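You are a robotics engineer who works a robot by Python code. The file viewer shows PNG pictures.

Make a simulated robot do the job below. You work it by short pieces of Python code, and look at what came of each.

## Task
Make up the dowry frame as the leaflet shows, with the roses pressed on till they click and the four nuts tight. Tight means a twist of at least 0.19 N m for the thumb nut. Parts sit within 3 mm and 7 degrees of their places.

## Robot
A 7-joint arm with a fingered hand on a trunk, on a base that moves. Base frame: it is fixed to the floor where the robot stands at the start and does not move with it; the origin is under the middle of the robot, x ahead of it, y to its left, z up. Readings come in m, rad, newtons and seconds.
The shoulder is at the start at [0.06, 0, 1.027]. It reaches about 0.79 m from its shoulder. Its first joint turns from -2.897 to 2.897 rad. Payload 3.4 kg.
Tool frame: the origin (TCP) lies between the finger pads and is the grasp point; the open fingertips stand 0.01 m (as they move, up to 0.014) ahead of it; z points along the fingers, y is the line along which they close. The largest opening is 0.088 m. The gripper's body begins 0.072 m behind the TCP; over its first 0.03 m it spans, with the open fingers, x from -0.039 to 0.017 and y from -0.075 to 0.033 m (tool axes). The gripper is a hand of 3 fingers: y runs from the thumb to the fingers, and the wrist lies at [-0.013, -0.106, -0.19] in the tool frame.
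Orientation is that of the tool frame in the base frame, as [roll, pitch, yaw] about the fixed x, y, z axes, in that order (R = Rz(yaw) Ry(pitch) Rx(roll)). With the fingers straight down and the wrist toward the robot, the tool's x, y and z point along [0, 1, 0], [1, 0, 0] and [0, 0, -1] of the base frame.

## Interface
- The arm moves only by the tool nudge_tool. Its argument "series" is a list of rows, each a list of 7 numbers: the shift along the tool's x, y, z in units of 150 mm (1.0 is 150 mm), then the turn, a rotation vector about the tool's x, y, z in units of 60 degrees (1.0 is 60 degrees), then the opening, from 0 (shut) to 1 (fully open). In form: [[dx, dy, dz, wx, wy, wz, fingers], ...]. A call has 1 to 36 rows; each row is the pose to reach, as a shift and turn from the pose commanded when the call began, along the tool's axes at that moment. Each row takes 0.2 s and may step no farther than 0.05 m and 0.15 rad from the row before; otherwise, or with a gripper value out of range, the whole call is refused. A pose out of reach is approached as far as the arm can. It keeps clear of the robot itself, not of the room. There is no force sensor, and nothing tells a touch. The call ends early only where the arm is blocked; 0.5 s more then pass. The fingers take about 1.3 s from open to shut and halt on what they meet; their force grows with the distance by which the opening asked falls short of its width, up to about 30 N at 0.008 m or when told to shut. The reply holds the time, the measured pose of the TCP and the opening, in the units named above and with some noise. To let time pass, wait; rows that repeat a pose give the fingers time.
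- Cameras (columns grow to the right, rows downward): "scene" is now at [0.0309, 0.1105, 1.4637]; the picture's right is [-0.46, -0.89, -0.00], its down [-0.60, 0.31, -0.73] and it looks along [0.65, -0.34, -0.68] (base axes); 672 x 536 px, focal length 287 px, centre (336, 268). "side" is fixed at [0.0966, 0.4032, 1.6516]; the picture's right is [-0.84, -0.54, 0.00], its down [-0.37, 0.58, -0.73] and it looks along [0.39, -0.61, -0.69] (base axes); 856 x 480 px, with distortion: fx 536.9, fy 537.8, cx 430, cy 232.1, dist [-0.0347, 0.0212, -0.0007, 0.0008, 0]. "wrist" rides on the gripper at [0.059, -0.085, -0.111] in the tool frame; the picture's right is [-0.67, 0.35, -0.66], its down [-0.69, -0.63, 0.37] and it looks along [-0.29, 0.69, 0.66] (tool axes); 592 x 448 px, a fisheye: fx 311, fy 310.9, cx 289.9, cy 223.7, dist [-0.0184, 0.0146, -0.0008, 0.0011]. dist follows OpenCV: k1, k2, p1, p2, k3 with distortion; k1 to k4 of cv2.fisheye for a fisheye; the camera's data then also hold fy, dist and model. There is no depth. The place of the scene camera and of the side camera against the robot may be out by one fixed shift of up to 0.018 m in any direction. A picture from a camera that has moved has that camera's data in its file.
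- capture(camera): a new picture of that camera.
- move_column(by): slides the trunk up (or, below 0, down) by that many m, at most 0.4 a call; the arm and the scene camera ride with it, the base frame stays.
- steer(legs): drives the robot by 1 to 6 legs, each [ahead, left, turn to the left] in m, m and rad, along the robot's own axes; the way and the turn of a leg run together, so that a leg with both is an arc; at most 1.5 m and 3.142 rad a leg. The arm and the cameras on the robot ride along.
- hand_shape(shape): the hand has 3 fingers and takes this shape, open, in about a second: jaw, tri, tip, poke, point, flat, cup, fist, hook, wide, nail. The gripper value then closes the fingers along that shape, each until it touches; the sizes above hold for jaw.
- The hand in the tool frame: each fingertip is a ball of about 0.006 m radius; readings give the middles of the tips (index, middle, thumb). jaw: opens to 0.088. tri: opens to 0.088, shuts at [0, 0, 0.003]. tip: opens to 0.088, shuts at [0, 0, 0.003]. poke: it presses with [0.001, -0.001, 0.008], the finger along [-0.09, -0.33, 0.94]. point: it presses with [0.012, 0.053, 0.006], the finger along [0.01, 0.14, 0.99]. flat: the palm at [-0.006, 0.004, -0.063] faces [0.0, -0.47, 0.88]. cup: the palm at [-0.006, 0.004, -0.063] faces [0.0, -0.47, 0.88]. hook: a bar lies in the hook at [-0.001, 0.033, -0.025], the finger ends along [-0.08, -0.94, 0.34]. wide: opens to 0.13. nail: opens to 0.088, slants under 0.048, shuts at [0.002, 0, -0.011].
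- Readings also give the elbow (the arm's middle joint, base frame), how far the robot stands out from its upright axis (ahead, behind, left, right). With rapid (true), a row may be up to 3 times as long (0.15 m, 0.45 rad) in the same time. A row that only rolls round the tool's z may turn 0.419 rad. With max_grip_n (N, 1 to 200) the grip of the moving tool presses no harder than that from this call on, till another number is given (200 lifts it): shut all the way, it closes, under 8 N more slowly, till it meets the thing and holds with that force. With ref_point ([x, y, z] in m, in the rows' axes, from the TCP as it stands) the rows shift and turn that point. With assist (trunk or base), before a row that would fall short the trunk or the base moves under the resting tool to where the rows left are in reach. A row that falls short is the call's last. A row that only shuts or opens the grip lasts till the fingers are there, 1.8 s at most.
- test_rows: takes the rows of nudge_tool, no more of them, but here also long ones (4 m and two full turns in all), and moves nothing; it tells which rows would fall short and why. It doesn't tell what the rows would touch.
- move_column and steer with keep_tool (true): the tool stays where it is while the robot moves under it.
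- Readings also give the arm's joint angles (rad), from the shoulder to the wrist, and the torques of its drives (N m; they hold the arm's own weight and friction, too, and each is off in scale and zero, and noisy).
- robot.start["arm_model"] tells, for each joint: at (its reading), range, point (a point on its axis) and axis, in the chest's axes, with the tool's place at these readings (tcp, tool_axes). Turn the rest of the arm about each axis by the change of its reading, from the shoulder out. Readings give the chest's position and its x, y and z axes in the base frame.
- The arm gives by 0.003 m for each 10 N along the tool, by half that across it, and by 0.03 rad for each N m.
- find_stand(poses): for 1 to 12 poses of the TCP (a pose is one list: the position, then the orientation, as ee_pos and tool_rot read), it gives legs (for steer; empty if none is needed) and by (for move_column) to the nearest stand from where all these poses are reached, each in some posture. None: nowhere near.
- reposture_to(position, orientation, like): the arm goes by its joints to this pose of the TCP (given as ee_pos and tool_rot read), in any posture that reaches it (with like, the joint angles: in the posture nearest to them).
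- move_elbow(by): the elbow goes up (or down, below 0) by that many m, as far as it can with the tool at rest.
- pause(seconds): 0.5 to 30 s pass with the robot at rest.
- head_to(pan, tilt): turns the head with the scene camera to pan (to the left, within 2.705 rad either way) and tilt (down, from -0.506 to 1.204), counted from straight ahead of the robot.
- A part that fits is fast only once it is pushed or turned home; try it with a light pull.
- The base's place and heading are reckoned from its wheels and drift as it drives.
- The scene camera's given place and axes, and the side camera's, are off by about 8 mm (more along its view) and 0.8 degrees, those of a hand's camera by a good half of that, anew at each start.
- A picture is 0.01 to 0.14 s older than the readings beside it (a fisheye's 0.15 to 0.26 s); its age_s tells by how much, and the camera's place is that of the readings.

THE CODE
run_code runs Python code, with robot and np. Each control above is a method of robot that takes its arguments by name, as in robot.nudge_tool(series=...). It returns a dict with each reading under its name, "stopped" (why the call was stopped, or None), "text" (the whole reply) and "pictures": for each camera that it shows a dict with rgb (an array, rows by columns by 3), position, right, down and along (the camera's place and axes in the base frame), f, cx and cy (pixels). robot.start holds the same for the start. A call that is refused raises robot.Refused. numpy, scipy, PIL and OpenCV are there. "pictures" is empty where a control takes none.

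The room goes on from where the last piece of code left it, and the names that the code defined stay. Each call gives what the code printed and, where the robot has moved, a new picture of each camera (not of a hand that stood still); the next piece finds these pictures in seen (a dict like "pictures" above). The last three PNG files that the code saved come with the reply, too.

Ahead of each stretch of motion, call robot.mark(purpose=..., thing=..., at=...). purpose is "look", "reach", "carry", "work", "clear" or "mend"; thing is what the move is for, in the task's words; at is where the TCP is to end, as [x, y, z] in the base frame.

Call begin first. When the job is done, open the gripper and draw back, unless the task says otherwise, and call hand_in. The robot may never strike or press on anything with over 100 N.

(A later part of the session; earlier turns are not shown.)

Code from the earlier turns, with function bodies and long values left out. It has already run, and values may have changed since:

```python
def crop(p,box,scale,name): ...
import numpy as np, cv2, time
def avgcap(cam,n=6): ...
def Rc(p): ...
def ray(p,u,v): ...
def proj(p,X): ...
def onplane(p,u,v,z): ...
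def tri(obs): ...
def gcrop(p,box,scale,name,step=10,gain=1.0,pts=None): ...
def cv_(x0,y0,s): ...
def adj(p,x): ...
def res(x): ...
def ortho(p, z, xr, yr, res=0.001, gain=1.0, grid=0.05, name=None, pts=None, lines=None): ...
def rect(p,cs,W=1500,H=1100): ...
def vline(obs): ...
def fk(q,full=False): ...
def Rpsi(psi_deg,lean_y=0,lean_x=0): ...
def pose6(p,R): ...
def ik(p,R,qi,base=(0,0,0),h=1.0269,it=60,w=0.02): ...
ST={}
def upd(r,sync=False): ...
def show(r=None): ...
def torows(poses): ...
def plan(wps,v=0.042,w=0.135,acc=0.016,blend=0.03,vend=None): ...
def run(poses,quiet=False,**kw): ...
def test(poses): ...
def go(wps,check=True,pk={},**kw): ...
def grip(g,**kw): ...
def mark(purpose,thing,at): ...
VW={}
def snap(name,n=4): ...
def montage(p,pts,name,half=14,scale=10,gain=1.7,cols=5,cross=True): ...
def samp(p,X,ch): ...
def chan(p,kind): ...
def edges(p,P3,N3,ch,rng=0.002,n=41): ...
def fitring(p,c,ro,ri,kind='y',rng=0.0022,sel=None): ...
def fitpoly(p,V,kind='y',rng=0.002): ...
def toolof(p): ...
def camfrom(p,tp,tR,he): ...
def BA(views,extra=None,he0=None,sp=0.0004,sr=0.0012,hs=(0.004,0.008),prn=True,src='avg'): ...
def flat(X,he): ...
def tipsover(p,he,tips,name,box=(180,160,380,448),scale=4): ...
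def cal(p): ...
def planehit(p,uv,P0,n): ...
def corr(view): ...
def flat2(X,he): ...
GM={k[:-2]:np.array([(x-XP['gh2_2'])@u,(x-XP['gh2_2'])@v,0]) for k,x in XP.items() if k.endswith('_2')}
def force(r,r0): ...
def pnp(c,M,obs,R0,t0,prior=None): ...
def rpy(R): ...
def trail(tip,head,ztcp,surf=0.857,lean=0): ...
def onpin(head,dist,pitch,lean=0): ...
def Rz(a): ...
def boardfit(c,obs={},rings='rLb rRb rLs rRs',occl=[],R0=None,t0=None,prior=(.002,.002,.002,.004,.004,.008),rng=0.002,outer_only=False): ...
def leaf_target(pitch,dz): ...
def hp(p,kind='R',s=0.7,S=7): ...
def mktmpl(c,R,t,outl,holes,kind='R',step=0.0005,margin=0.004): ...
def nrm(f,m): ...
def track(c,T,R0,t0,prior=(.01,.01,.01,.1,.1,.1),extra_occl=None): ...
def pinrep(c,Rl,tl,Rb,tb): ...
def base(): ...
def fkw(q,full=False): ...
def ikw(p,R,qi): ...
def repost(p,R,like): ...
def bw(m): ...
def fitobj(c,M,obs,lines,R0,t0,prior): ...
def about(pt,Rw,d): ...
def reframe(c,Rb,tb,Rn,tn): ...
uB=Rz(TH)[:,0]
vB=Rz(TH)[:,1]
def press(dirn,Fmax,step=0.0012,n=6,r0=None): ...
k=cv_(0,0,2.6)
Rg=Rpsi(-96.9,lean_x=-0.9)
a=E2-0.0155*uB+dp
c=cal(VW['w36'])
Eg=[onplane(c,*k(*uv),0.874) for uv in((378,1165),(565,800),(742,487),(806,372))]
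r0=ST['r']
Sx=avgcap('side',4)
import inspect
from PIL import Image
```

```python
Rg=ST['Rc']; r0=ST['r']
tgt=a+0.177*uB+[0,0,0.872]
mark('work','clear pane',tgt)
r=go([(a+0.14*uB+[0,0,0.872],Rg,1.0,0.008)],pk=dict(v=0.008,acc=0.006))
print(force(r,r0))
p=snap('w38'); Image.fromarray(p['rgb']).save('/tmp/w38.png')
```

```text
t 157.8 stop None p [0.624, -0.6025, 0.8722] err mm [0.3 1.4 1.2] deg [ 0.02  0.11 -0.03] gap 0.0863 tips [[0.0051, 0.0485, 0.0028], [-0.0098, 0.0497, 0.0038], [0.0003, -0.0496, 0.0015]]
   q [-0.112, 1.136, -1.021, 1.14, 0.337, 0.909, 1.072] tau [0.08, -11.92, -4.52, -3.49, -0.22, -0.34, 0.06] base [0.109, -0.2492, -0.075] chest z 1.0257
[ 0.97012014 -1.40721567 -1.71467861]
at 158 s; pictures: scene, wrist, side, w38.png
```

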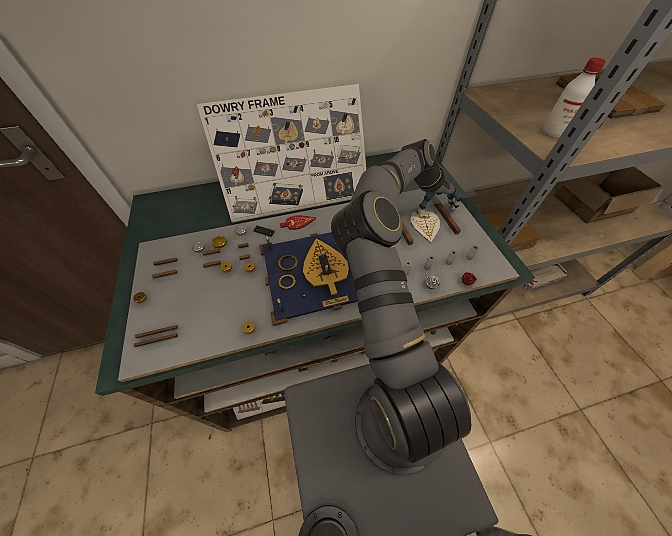

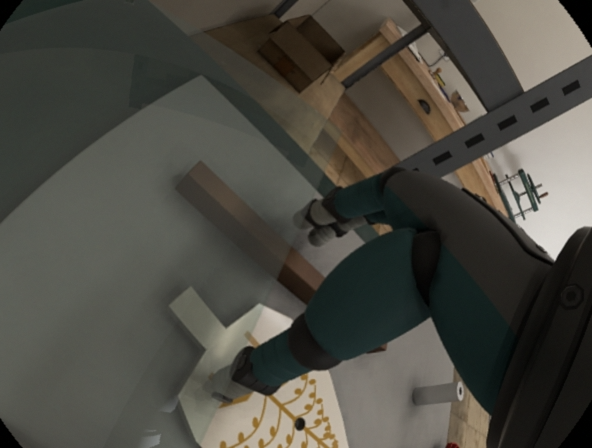

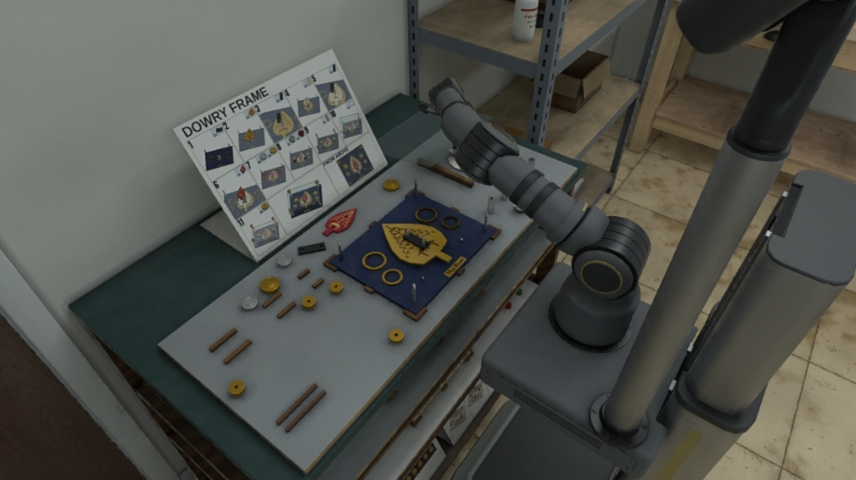

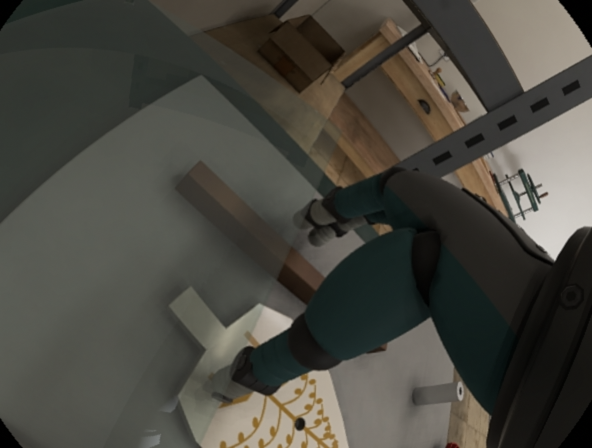

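```python
gcrop(VW['w38'],(100,100,420,448),3,'/tmp/a.png',20,1.6)
ps=avgcap('side',4); gcrop(ps,(360,70,560,220),5,'/tmp/b.png',20,1.8)
pc_=avgcap('scene',4); gcrop(pc_,(370,130,520,270),6,'/tmp/c.png',20,1.6)
```

```text
at 158 s; pictures: a.png, b.png, c.png
```

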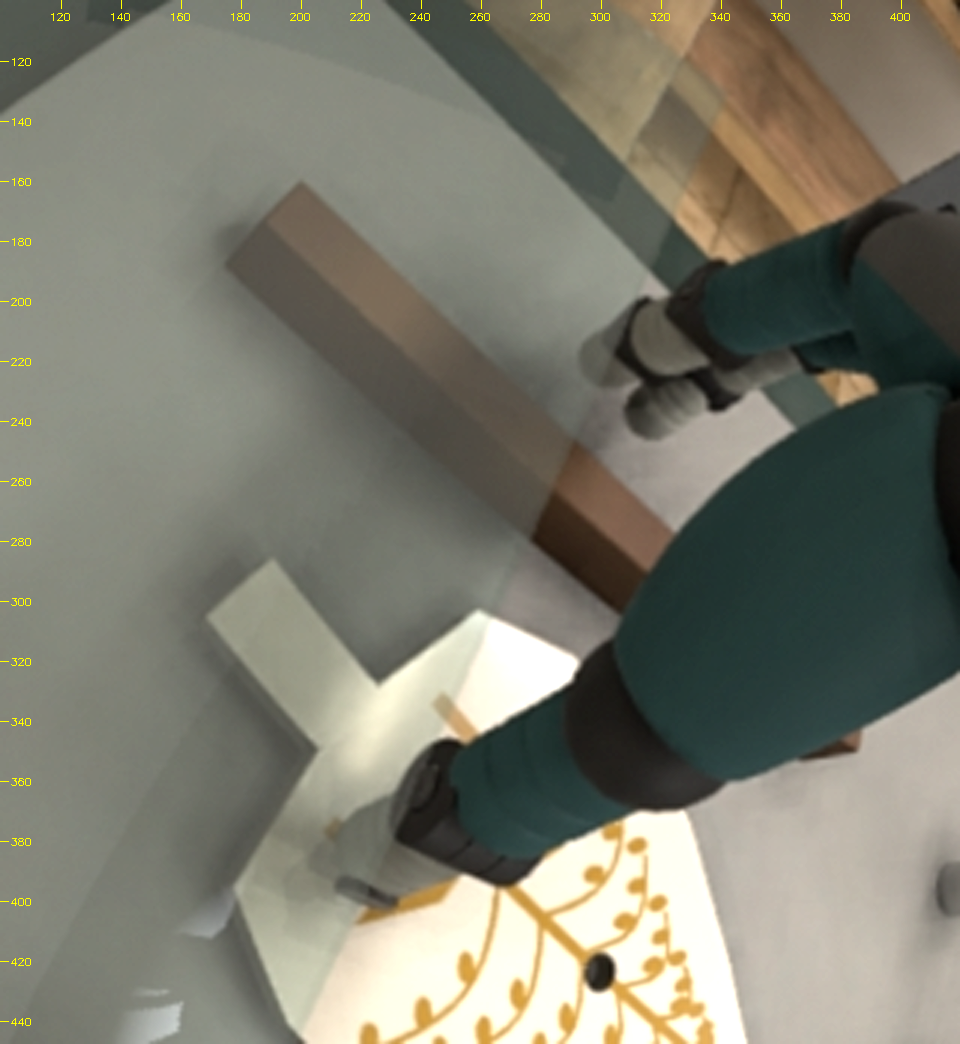

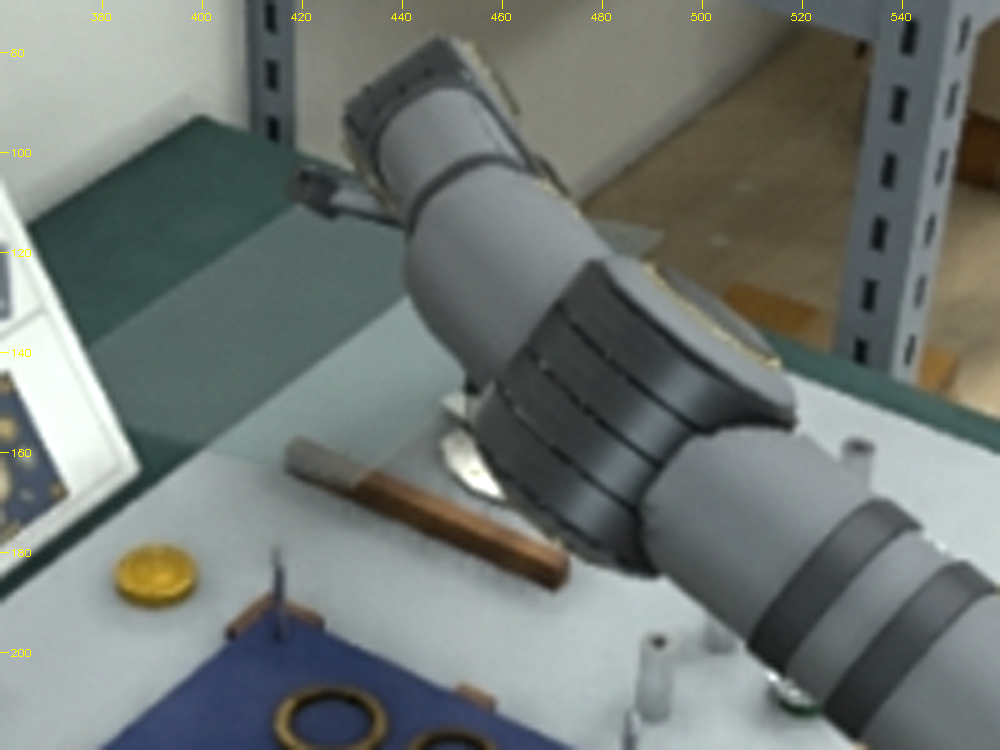

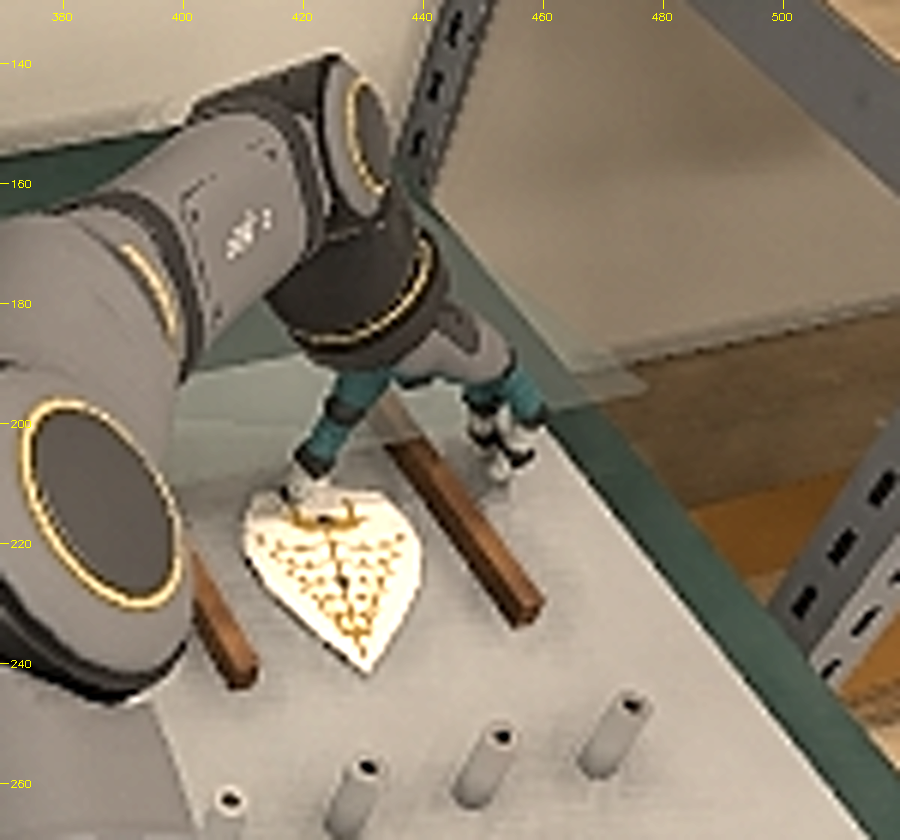

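```python
r=go([(tgt,Rg,1.0,0.008)],pk=dict(v=0.008,acc=0.006))
print(force(r,r0))
Rw_=Rpsi(-108.5)
pa=np.array([0.640,-0.571,0.895])
mark('reach','white leaf',[0.648,-0.573,0.8503])
r=go([(tgt-0.010*uB+[0,0,0.008],Rg,1.0,0.012),(pa,Rw_,1.0)],pk=dict(v=0.025,acc=0.012,blend=0.008))
r=robot.hand_shape(shape='nail'); upd(r); ST['g']=1.0
r=grip(0.33)
import time; time.sleep(0.5)
p=snap('w39'); gcrop(p,(60,100,420,448),3,'/tmp/a.png',20,1.3)
```

```text
t 160.1 stop None p [0.6594, -0.6062, 0.8711] err mm [-1.3  0.2  0.1] deg [ 0.02  0.11 -0.03] gap 0.0815 tips [[0.0051, 0.0485, 0.0028], [-0.0098, 0.0497, 0.0038], [0.0003, -0.0496, 0.0015]]
   q [0.016, 1.253, -0.997, 0.815, 0.342, 1.063, 1.138] tau [-0.4, -14.25, -4.13, -3.15, -0.35, -0.31, 0.07] base [0.109, -0.2492, -0.075] chest z 1.0266
[ 1.56701087 -1.64208274 -3.02177358]
t 162.3 stop None p [0.6391, -0.5703, 0.8975] err mm [-0.9  0.7  2.5] deg [-0.16 -0.01 -0.01] gap 0.0814 tips [[0.0051, 0.0485, 0.0028], [-0.0098, 0.0497, 0.0038], [0.0003, -0.0496, 0.0015]]
   q [-0.11, 1.178, -1.058, 0.939, 0.321, 1.201, 1.304] tau [0.24, -12.43, -4.24, -2.97, -0.48, -0.12, 0.08] base [0.109, -0.2492, -0.075] chest z 1.0266
t 165.4 stop None p [0.6396, -0.57, 0.8974] err mm [-0.4  1.   2.4] deg [-0.12  0.1  -0.01] gap 0.0284 tips [[0.0008, 0.0196, -0.0111], [-0.0065, -0.0036, -0.0401], [0.0009, -0.0211, -0.0116]]
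   q [-0.11, 1.18, -1.058, 0.935, 0.321, 1.204, 1.306] tau [-0.18, -12.74, -4.35, -2.83, -0.42, -0.14, 0.02] base [0.109, -0.2492, -0.075] chest z 1.0266
at 165 s; pictures: scene, wrist, side, a.png
```

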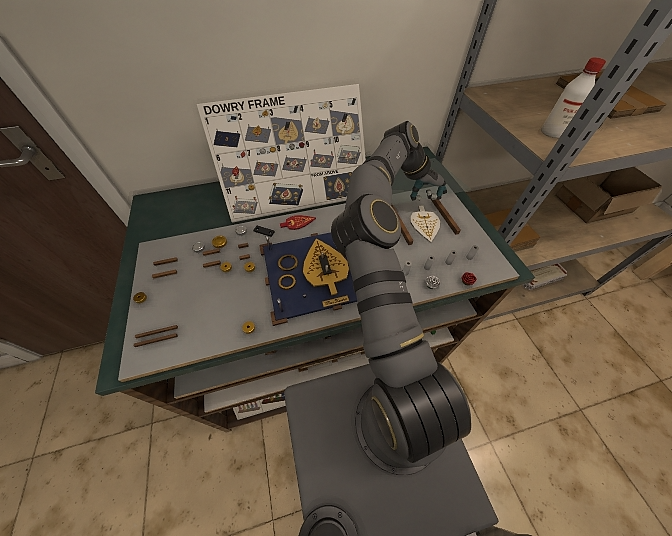

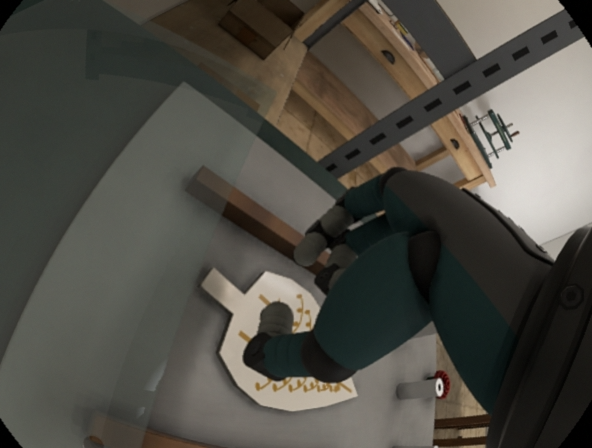

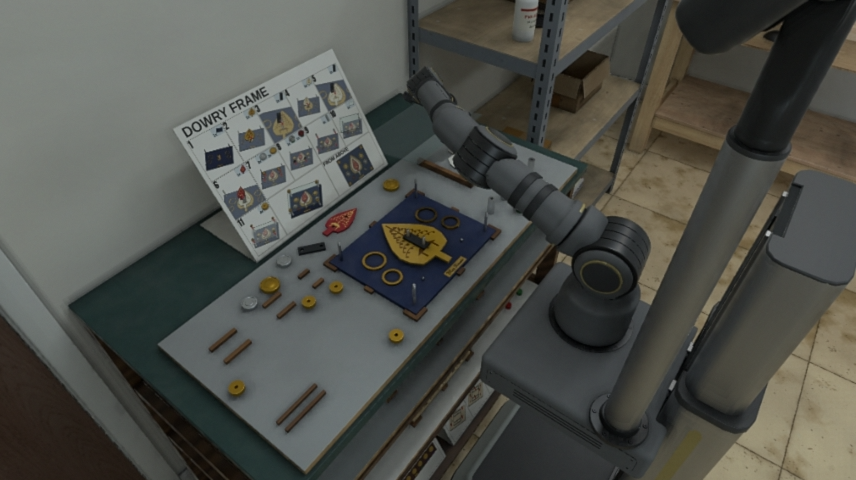

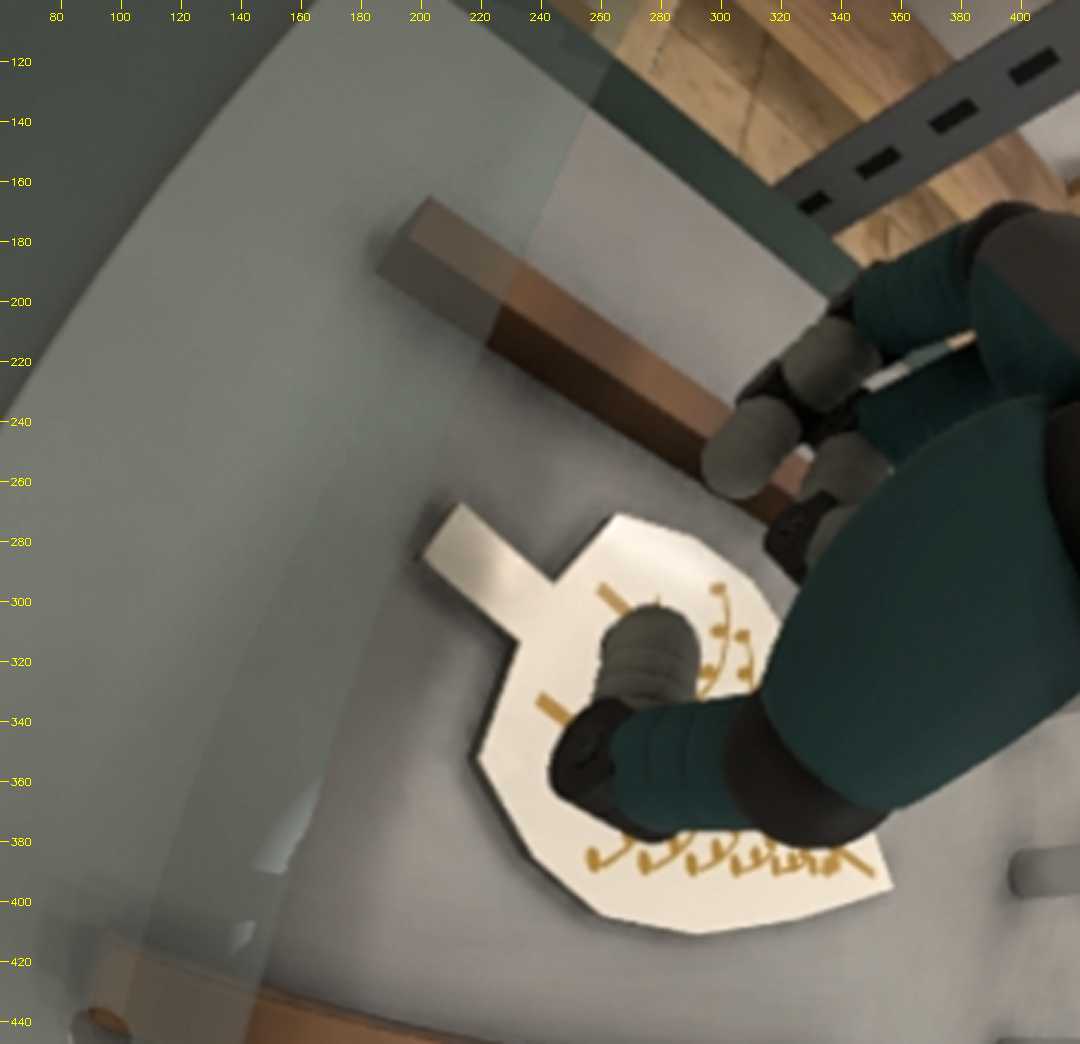

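```python
c=cal(VW['w39']); f=cv_(60,100,3)
o39=dict(eR=(461,503),eL=(422,555),nR=(554,583),nL=(520,641),sR=(617,514),sL=(478,757),L2=(532,856),L3=(602,915),L4=(697,933),L5=(800,916),tip=(893,887),R2=(693,537),R3=(753,580))
o39={k:f(*v) for k,v in o39.items()}
for k,v in o39.items(): print(k,np.round(onplane(c,*v,0.860),4))
print('dp',ST['pc']-c['tp'])
gcrop(VW['w37'],(30,170,310,448),4,'/tmp/a.png',20,1.3)
print(list(VW)[-10:])
gcrop(VW['w34'],(0,0,592,448),2,'/tmp/b.png',40,1.3)
```

```text
eR [ 0.6576 -0.5834  0.86  ]
eL [ 0.6622 -0.5708  0.86  ]
nR [ 0.6348 -0.5765  0.86  ]
nL [ 0.6394 -0.5629  0.86  ]
sR [ 0.6236 -0.5964  0.86  ]
sL [ 0.6428 -0.5396  0.86  ]
L2 [ 0.6285 -0.5248  0.86  ]
L3 [ 0.6115 -0.5165  0.86  ]
L4 [ 0.5878 -0.5157  0.86  ]
L5 [ 0.5584 -0.5223  0.86  ]
tip [ 0.5255 -0.5322  0.86  ]
R2 [ 0.6031 -0.5996  0.86  ]
R3 [ 0.5841 -0.5963  0.86  ]
dp [ 0.0013887  -0.00093172 -0.00175009]
['w30', 'w31', 'w32', 'w33', 'w34', 'w35', 'w36', 'w37', 'w38', 'w39']
at 165 s; pictures: a.png, b.png
```

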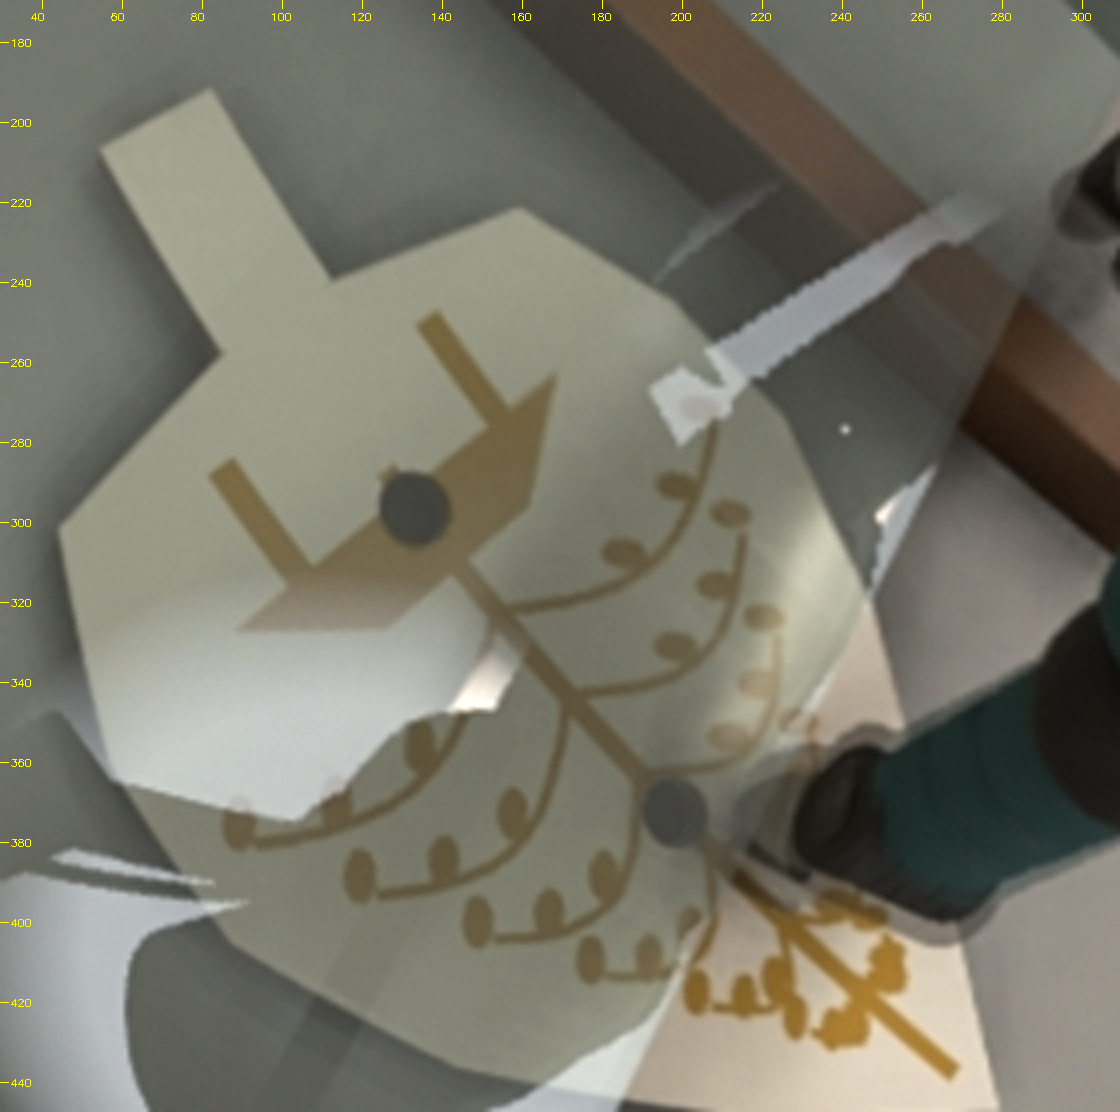

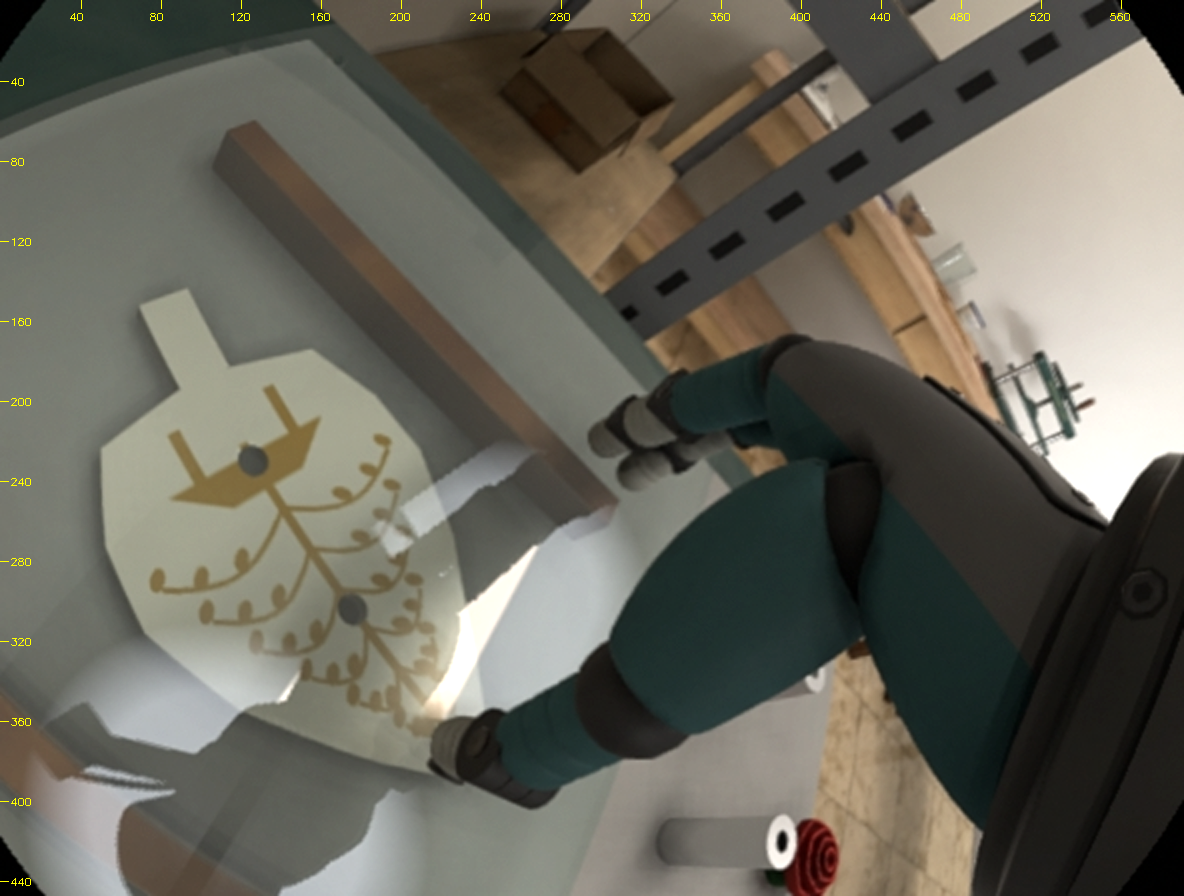

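```python
c37=cal(VW['w37']); f=cv_(30,170,4)
o37=dict(eR=(211,88),eL=(100,150),nR=(332,279),nL=(222,353),sR=(521,207),sL=(58,530),R2=(673,300),R3=(783,412),L3=(232,944),L4=(462,1068),hl=(415,509),hu=(675,815),
 bL1=(239,829),bL2=(359,876),bL3=(478,922),bL4=(591,959),bL5=(697,991),bR1=(697,408),bR2=(730,514),bR3=(763,617),fL=(222,466),fR=(428,318),vt=(954,1075),vR=(556,372),vL=(234,631))
o37={k:f(*v) for k,v in o37.items()}
W37={k:onplane(c37,*v,0.860) for k,v in o37.items()}; W39={k:onplane(c,*v,0.860) for k,v in o39.items()}
def frame2(org,xd):
    xd=xd/np.linalg.norm(xd); return np.array([xd,np.cross([0,0,1],xd),[0,0,1]]).T,org
R37,t37=frame2((W37['hl']+W37['hu'])/2,W37['vt']-(W37['eL']+W37['eR'])/2)
L37={k:R37.T@(v-t37) for k,v in W37.items()}
R39,t39=frame2(np.zeros(3),W39['tip']-(W39['eL']+W39['eR'])/2)
ks=[k for k in W39 if k in W37]
t39=np.mean([W39[k]-R39@L37[k] for k in ks],0)
L39={k:R39.T@(v-t39) for k,v in W39.items()}
for k in sorted(set(L37)|set(L39)): print(k,np.round(L37[k][:2]*1e3,1) if k in L37 else '',np.round(L39[k][:2]*1e3,1) if k in L39 else '')
print(t39,np.degrees(np.arctan2(R39[1,0],R39[0,0])),t37,np.degrees(np.arctan2(R37[1,0],R37[0,0])))
print({k:np.round(v*1e3,1) for k,v in GM.items()})
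```

```text
L2  [-20.7 -39.5]
L3 [ -1.5 -42.1] [ -2. -42.]
L4 [ 21.4 -35. ] [ 20.7 -35.2]
L5  [ 46.5 -19.7]
R2 [-20.6  39.7] [-20.5  39.5]
R3 [-2.6 42.6] [-1.4 42.4]
bL1 [ -8.4 -34. ] 
bL2 [  1.9 -28.4] 
bL3 [ 12.9 -23.1] 
bL4 [ 23.6 -17.6] 
bL5 [ 34.5 -12.4] 
bR1 [-9.5 33.6] 
bR2 [ 1.7 28.5] 
bR3 [12.5 23.3] 
eL [-67.1  -7. ] [-67.3  -6.6]
eR [-67.3   7. ] [-66.9   6.9]
fL [-34.4 -13.5] 
fR [-34.5  13.7] 
hl [-20.1   0.1] 
hu [20.1 -0.1] 
nL [-43.2  -7. ] [-43.2  -6.8]
nR [-43.3   7.2] [-43.2   7.5]
sL [-38.6 -30.4] [-39. -30.]
sR [-38.9  30.6] [-38.9  29.9]
tip  [74.6  0.2]
vL [-21.9 -22.2] 
vR [-22.1  22.2] 
vt [66.7  0. ] 
[ 0.59627813 -0.55567772  0.86      ] 161.49727067678222 [ 0.59653362 -0.55551937  0.86      ] 161.28853261908824
{'gh1': array([40.1,  0.2,  0. ]), 'gh2': array([0., 0., 0.]), 'gnL': array([-33.7,   7.3,   0. ]), 'gnR': array([-33.8,  -6.9,   0. ]), 'grR': array([ -7.4, -29.1,   0. ]), 'gsL': array([-63.2,   6.9,   0. ]), 'gsR': array([-63.1,  -6.8,   0. ]), 'gtip': array([1.12e+02, 1.00e-01, 0.00e+00]), 'gv1L': array([-28.4,  40.4,   0. ]), 'gv1R': array([-28.6, -40.5,   0. ]), 'gv2L': array([-5.5, 53.2,  0. ]), 'gv2R': array([ -5.7, -52.6,   0. ]), 'gv3L': array([16.7, 56.4,  0. ]), 'grL': array([-7.4, 29.1,  0. ]), 'gv3R': array([ 16.7, -56.4,   0. ])}
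at 165 s; pictures: none, as the robot has not moved
```

```python
WM={}
for k,(x,y) in dict(e=(-67.2,6.9),n=(-43.2,7.1),s=(-38.8,30.2),v2=(-20.6,39.6),v3=(-1.8,42.2),v4=(21,35.1),v5=(46.5,19.7),b1=(-8.6,34),b2=(1.8,28.4),b3=(12.7,23.2),b4=(23.6,17.6),b5=(34.5,12.4),f=(-34.5,13.6),v=(-22,22.2)).items():
    WM[k+'p']=np.array([x,y,0])/1e3; WM[k+'m']=np.array([x,-y,0])/1e3
for k,x in dict(tip=74.6,hu=20.1,hl=-20.1,vt=66.7).items(): WM[k]=np.array([x,0,0])/1e3
Rw_=Rpsi(-108.6)
pin_=t39+R39@[-0.053,0,0]
pg=pin_-Rw_@[0.002,-0.0005,0]+[0.0008,-0.0005,0]; pg[2]=0.8503
print(pg)
mark('reach','white leaf',pg)
r0=ST['r']
r=go([(pg+[-0.001,0,0.02],Rw_,0.33),(pg,Rw_,0.33,0.008)],pk=dict(v=0.02,acc=0.01,blend=0.01))
print(force(r,r0))
p=snap('w40'); gcrop(p,(140,180,420,448),4,'/tmp/a.png',20,1.3)
```

```text
[ 0.64528347 -0.57283323  0.8503    ]
t 166.9 stop None p [0.6442, -0.5729, 0.8515] err mm [-1.1 -0.1  1.2] deg [-0.12  0.1   0.21] gap 0.0289 tips [[0.0008, 0.0196, -0.0111], [-0.0065, -0.0036, -0.0401], [0.0009, -0.0211, -0.0116]]
   q [-0.091, 1.285, -1.052, 0.902, 0.374, 1.155, 1.34] tau [-0.26, -12.7, -4.25, -2.34, -0.39, -0.25, 0.06] base [0.109, -0.2492, -0.075] chest z 1.0275
[-0.29207843  0.87489199  1.26782395]
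at 167 s; pictures: scene, wrist, side, a.png
```

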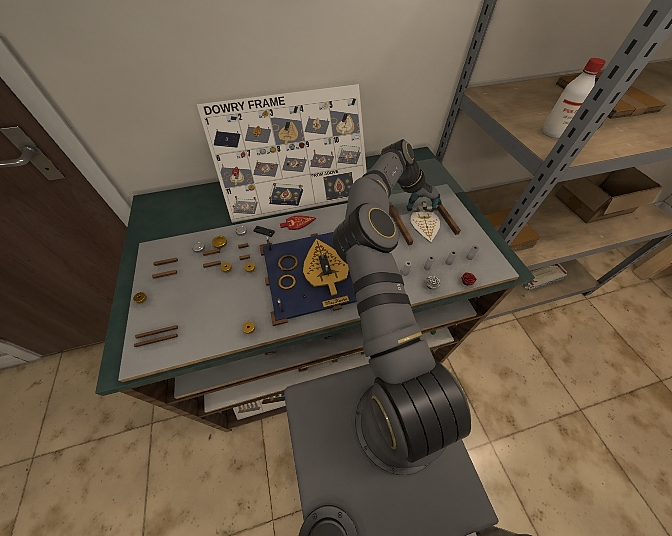

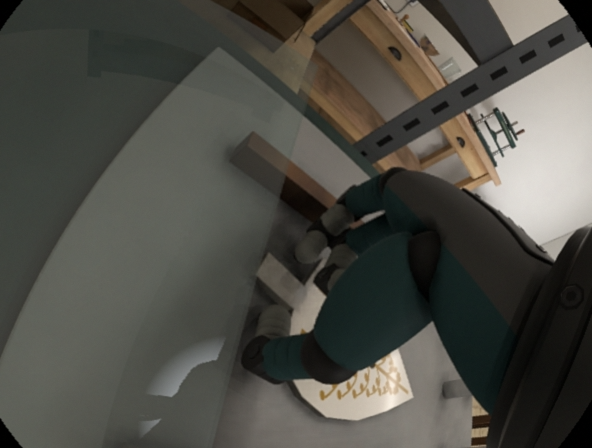

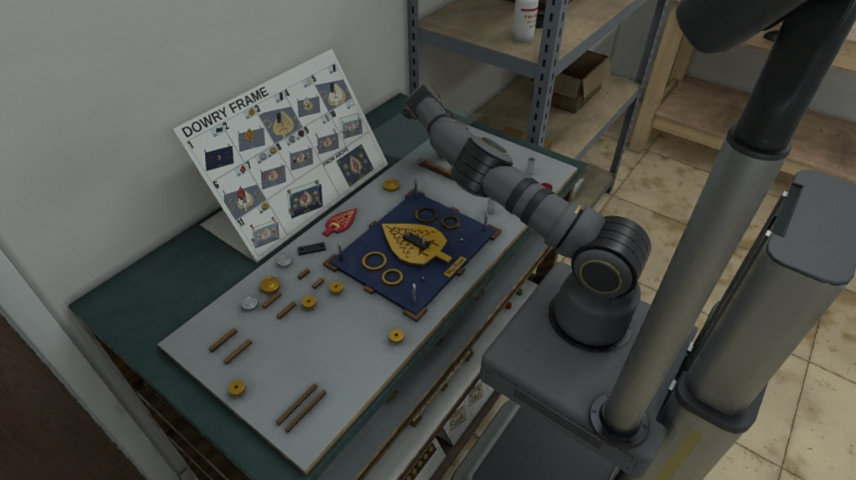

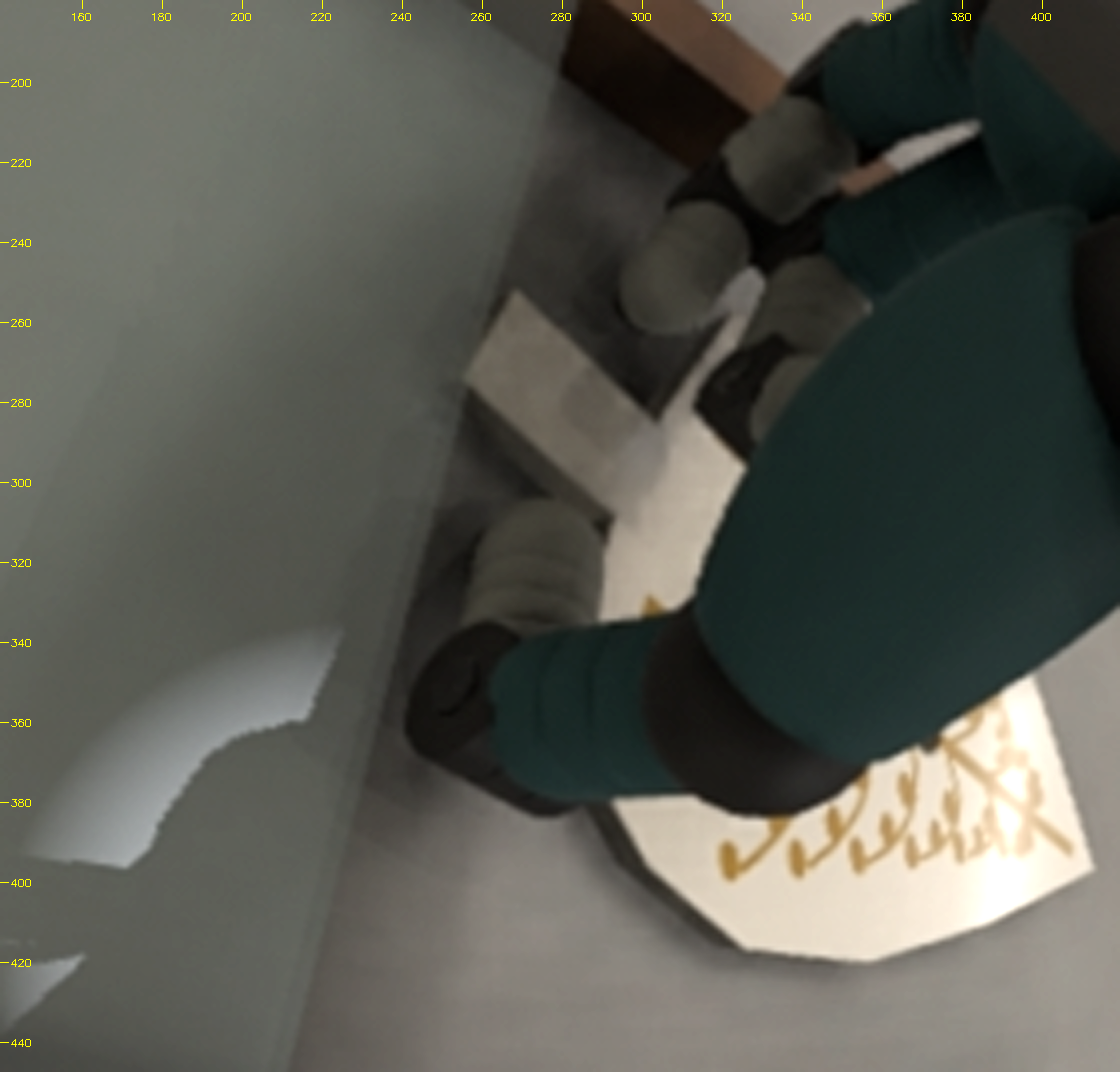

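```python
c=cal(VW['w40']); f=cv_(140,180,4)
o=dict(ep=(515,290),em=(464,379),np=(658,422),nm=(613,514),v2m=(647,864),v3m=(744,948),v4m=(868,962),tip=(1095,870),b1m=(729,861),b2m=(797,859),b3m=(858,856),vt=(1071,854))
o={k:f(*v) for k,v in o.items()}
Rl,tl,res=pnp(c,WM,o,R39,t39,prior=np.array([.003,.003,.003,.01,.01,.02])); print(res)
print('world',tl,rpy(Rl))
def intool(c,X): return c['tR'].T@(X-c['tp'])
print('stem top (x=-53) in tool',np.round(intool(c,tl+Rl@[-0.053,0,0])*1e3,1),'axes',np.round(c['tR'].T@Rl,3))
```

```text
{'ep': [0.3, -0.1], 'em': [-0.1, -0.4], 'np': [-0.6, 0.2], 'nm': [0.1, 0.5], 'v2m': [-0.3, -0.1], 'v3m': [-0.0, 0.1], 'v4m': [0.0, -0.4], 'tip': [-0.3, 0.0], 'b1m': [0.3, 0.9], 'b2m': [-0.0, -0.1], 'b3m': [-0.1, 0.1], 'vt': [0.7, -0.1]}
world [ 0.59578814 -0.55442231  0.85803346] [ -0.19  -0.17 161.28]
stem top (x=-53) in tool [ 1.7 -0.5 -6.3] axes [[-1.    -0.006  0.002]
 [-0.006  1.     0.005]
 [-0.002  0.005 -1.   ]]
at 167 s; pictures: none, as the robot has not moved
```

```python
r0=ST['r']
r=run([(ST['pc']+[0,0,-0.0015],Rw_,0.33),(ST['pc']+[0,0,-0.003],Rw_,0.33)]); print(force(r,r0))
r=grip(0.0,max_grip_n=15)
p=snap('w41'); gcrop(p,(140,180,420,448),4,'/tmp/a.png',20,1.3)
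```

```text
t 167.4 stop None p [0.6442, -0.5728, 0.8511] err mm [-1.1  0.   3.8] deg [-0.18  0.12  0.09] gap 0.0289 tips [[0.0008, 0.0196, -0.0111], [-0.0065, -0.0036, -0.0401], [0.0009, -0.0211, -0.0116]]
   q [-0.091, 1.286, -1.052, 0.902, 0.374, 1.154, 1.342] tau [-0.34, -12.08, -3.73, -2.24, -0.25, -0.23, 0.06] base [0.109, -0.2492, -0.075] chest z 1.0275
[-0.19273078 -0.11111701  1.23314374]
t 168.3 stop None p [0.6441, -0.5728, 0.8508] err mm [-1.2  0.   3.5] deg [-0.21  0.01  0.09] gap 0.0165 tips [[0.0017, 0.0118, -0.0108], [-0.0065, -0.0036, -0.0401], [0.0019, -0.0157, -0.011]]
   q [-0.093, 1.286, -1.052, 0.904, 0.374, 1.152, 1.344] tau [-0.38, -12.14, -3.23, -2.28, -0.02, 0.02, -0.03] base [0.109, -0.2492, -0.075] chest z 1.0275
at 168 s; pictures: scene, wrist, side, a.png
```

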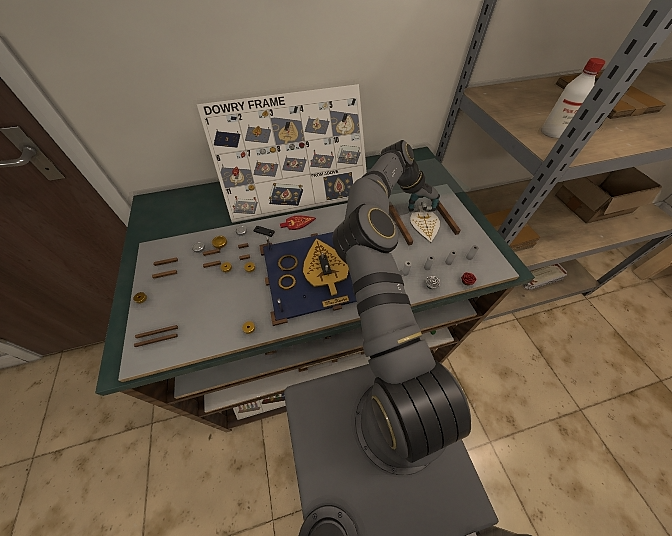

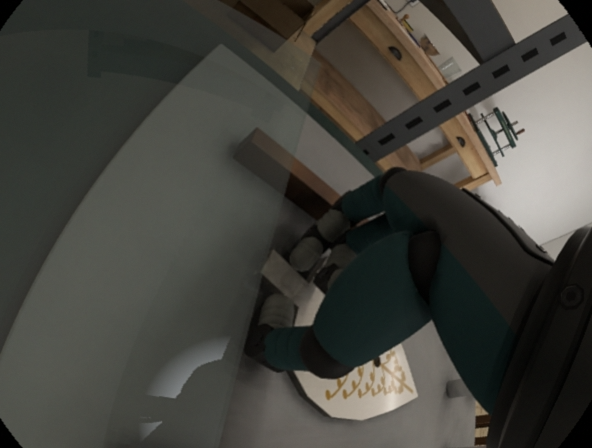

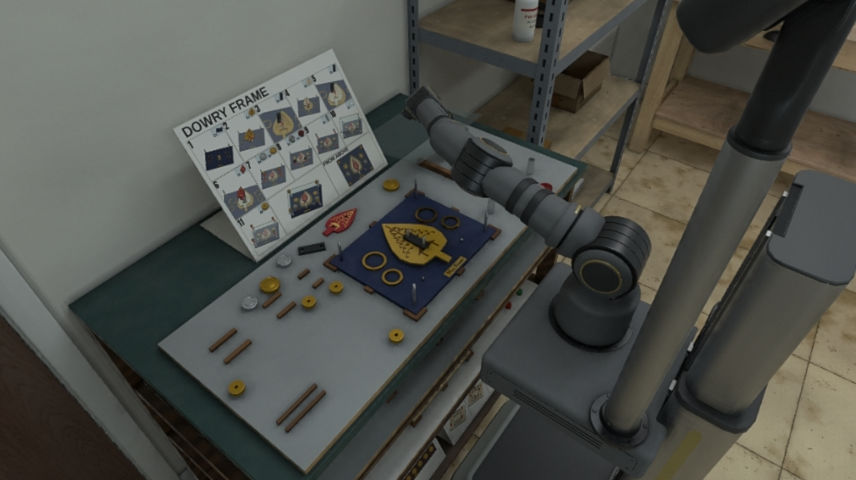

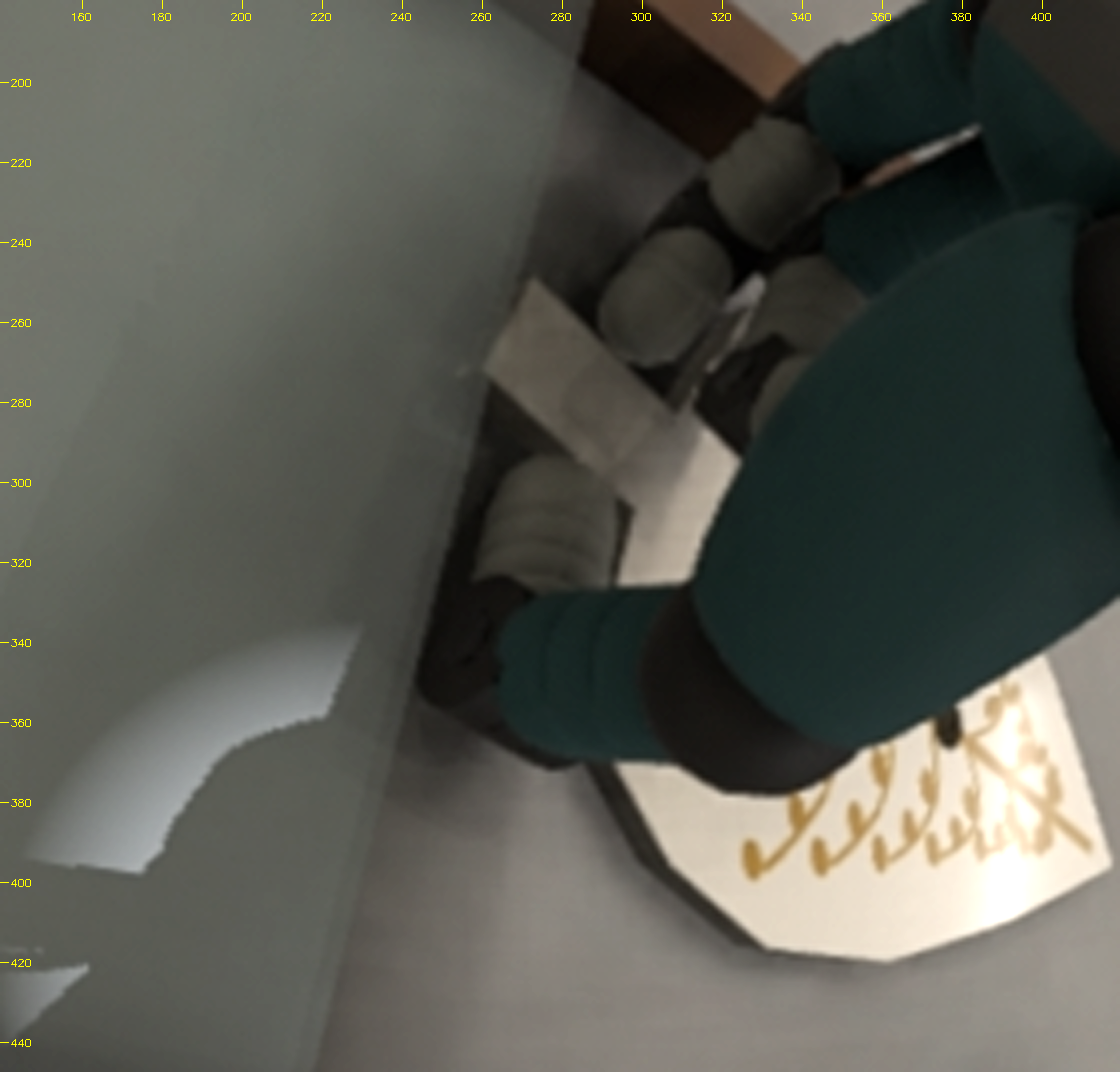

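```python
Lh=0.1276
tipw=t39+R39@WM['tip']
p0=ST['pc'].copy(); hd=R39[:,0]
def arc(h): return p0+hd*(Lh-np.sqrt(Lh**2-h**2))+[0,0,h+0.0035]
mark('carry','white leaf',[0.483,-0.232,0.875])
r=run([(arc(h),Rw_,0.0) for h in (0.0,0.006,0.014,0.022,0.030,0.038,0.044)])
time.sleep(0.3)
p=snap('w42'); gcrop(p,(140,180,420,448),4,'/tmp/a.png',20,1.3)
```

```text
t 170.3 stop None p [0.6384, -0.5698, 0.895] err mm [0.5 0.5 0.2] deg [-0.12  0.1   0.09] gap 0.0 tips [[0.0029, 0.0024, -0.0099], [-0.0065, -0.0033, -0.0406], [0.0017, -0.0071, -0.0108]]
   q [-0.117, 1.187, -1.077, 0.946, 0.342, 1.199, 1.295] tau [-0.02, -12.7, -4.46, -3.03, -0.42, -0.1, 0.01] base [0.109, -0.2492, -0.075] chest z 1.0275
at 170 s; pictures: scene, wrist, side, a.png
```

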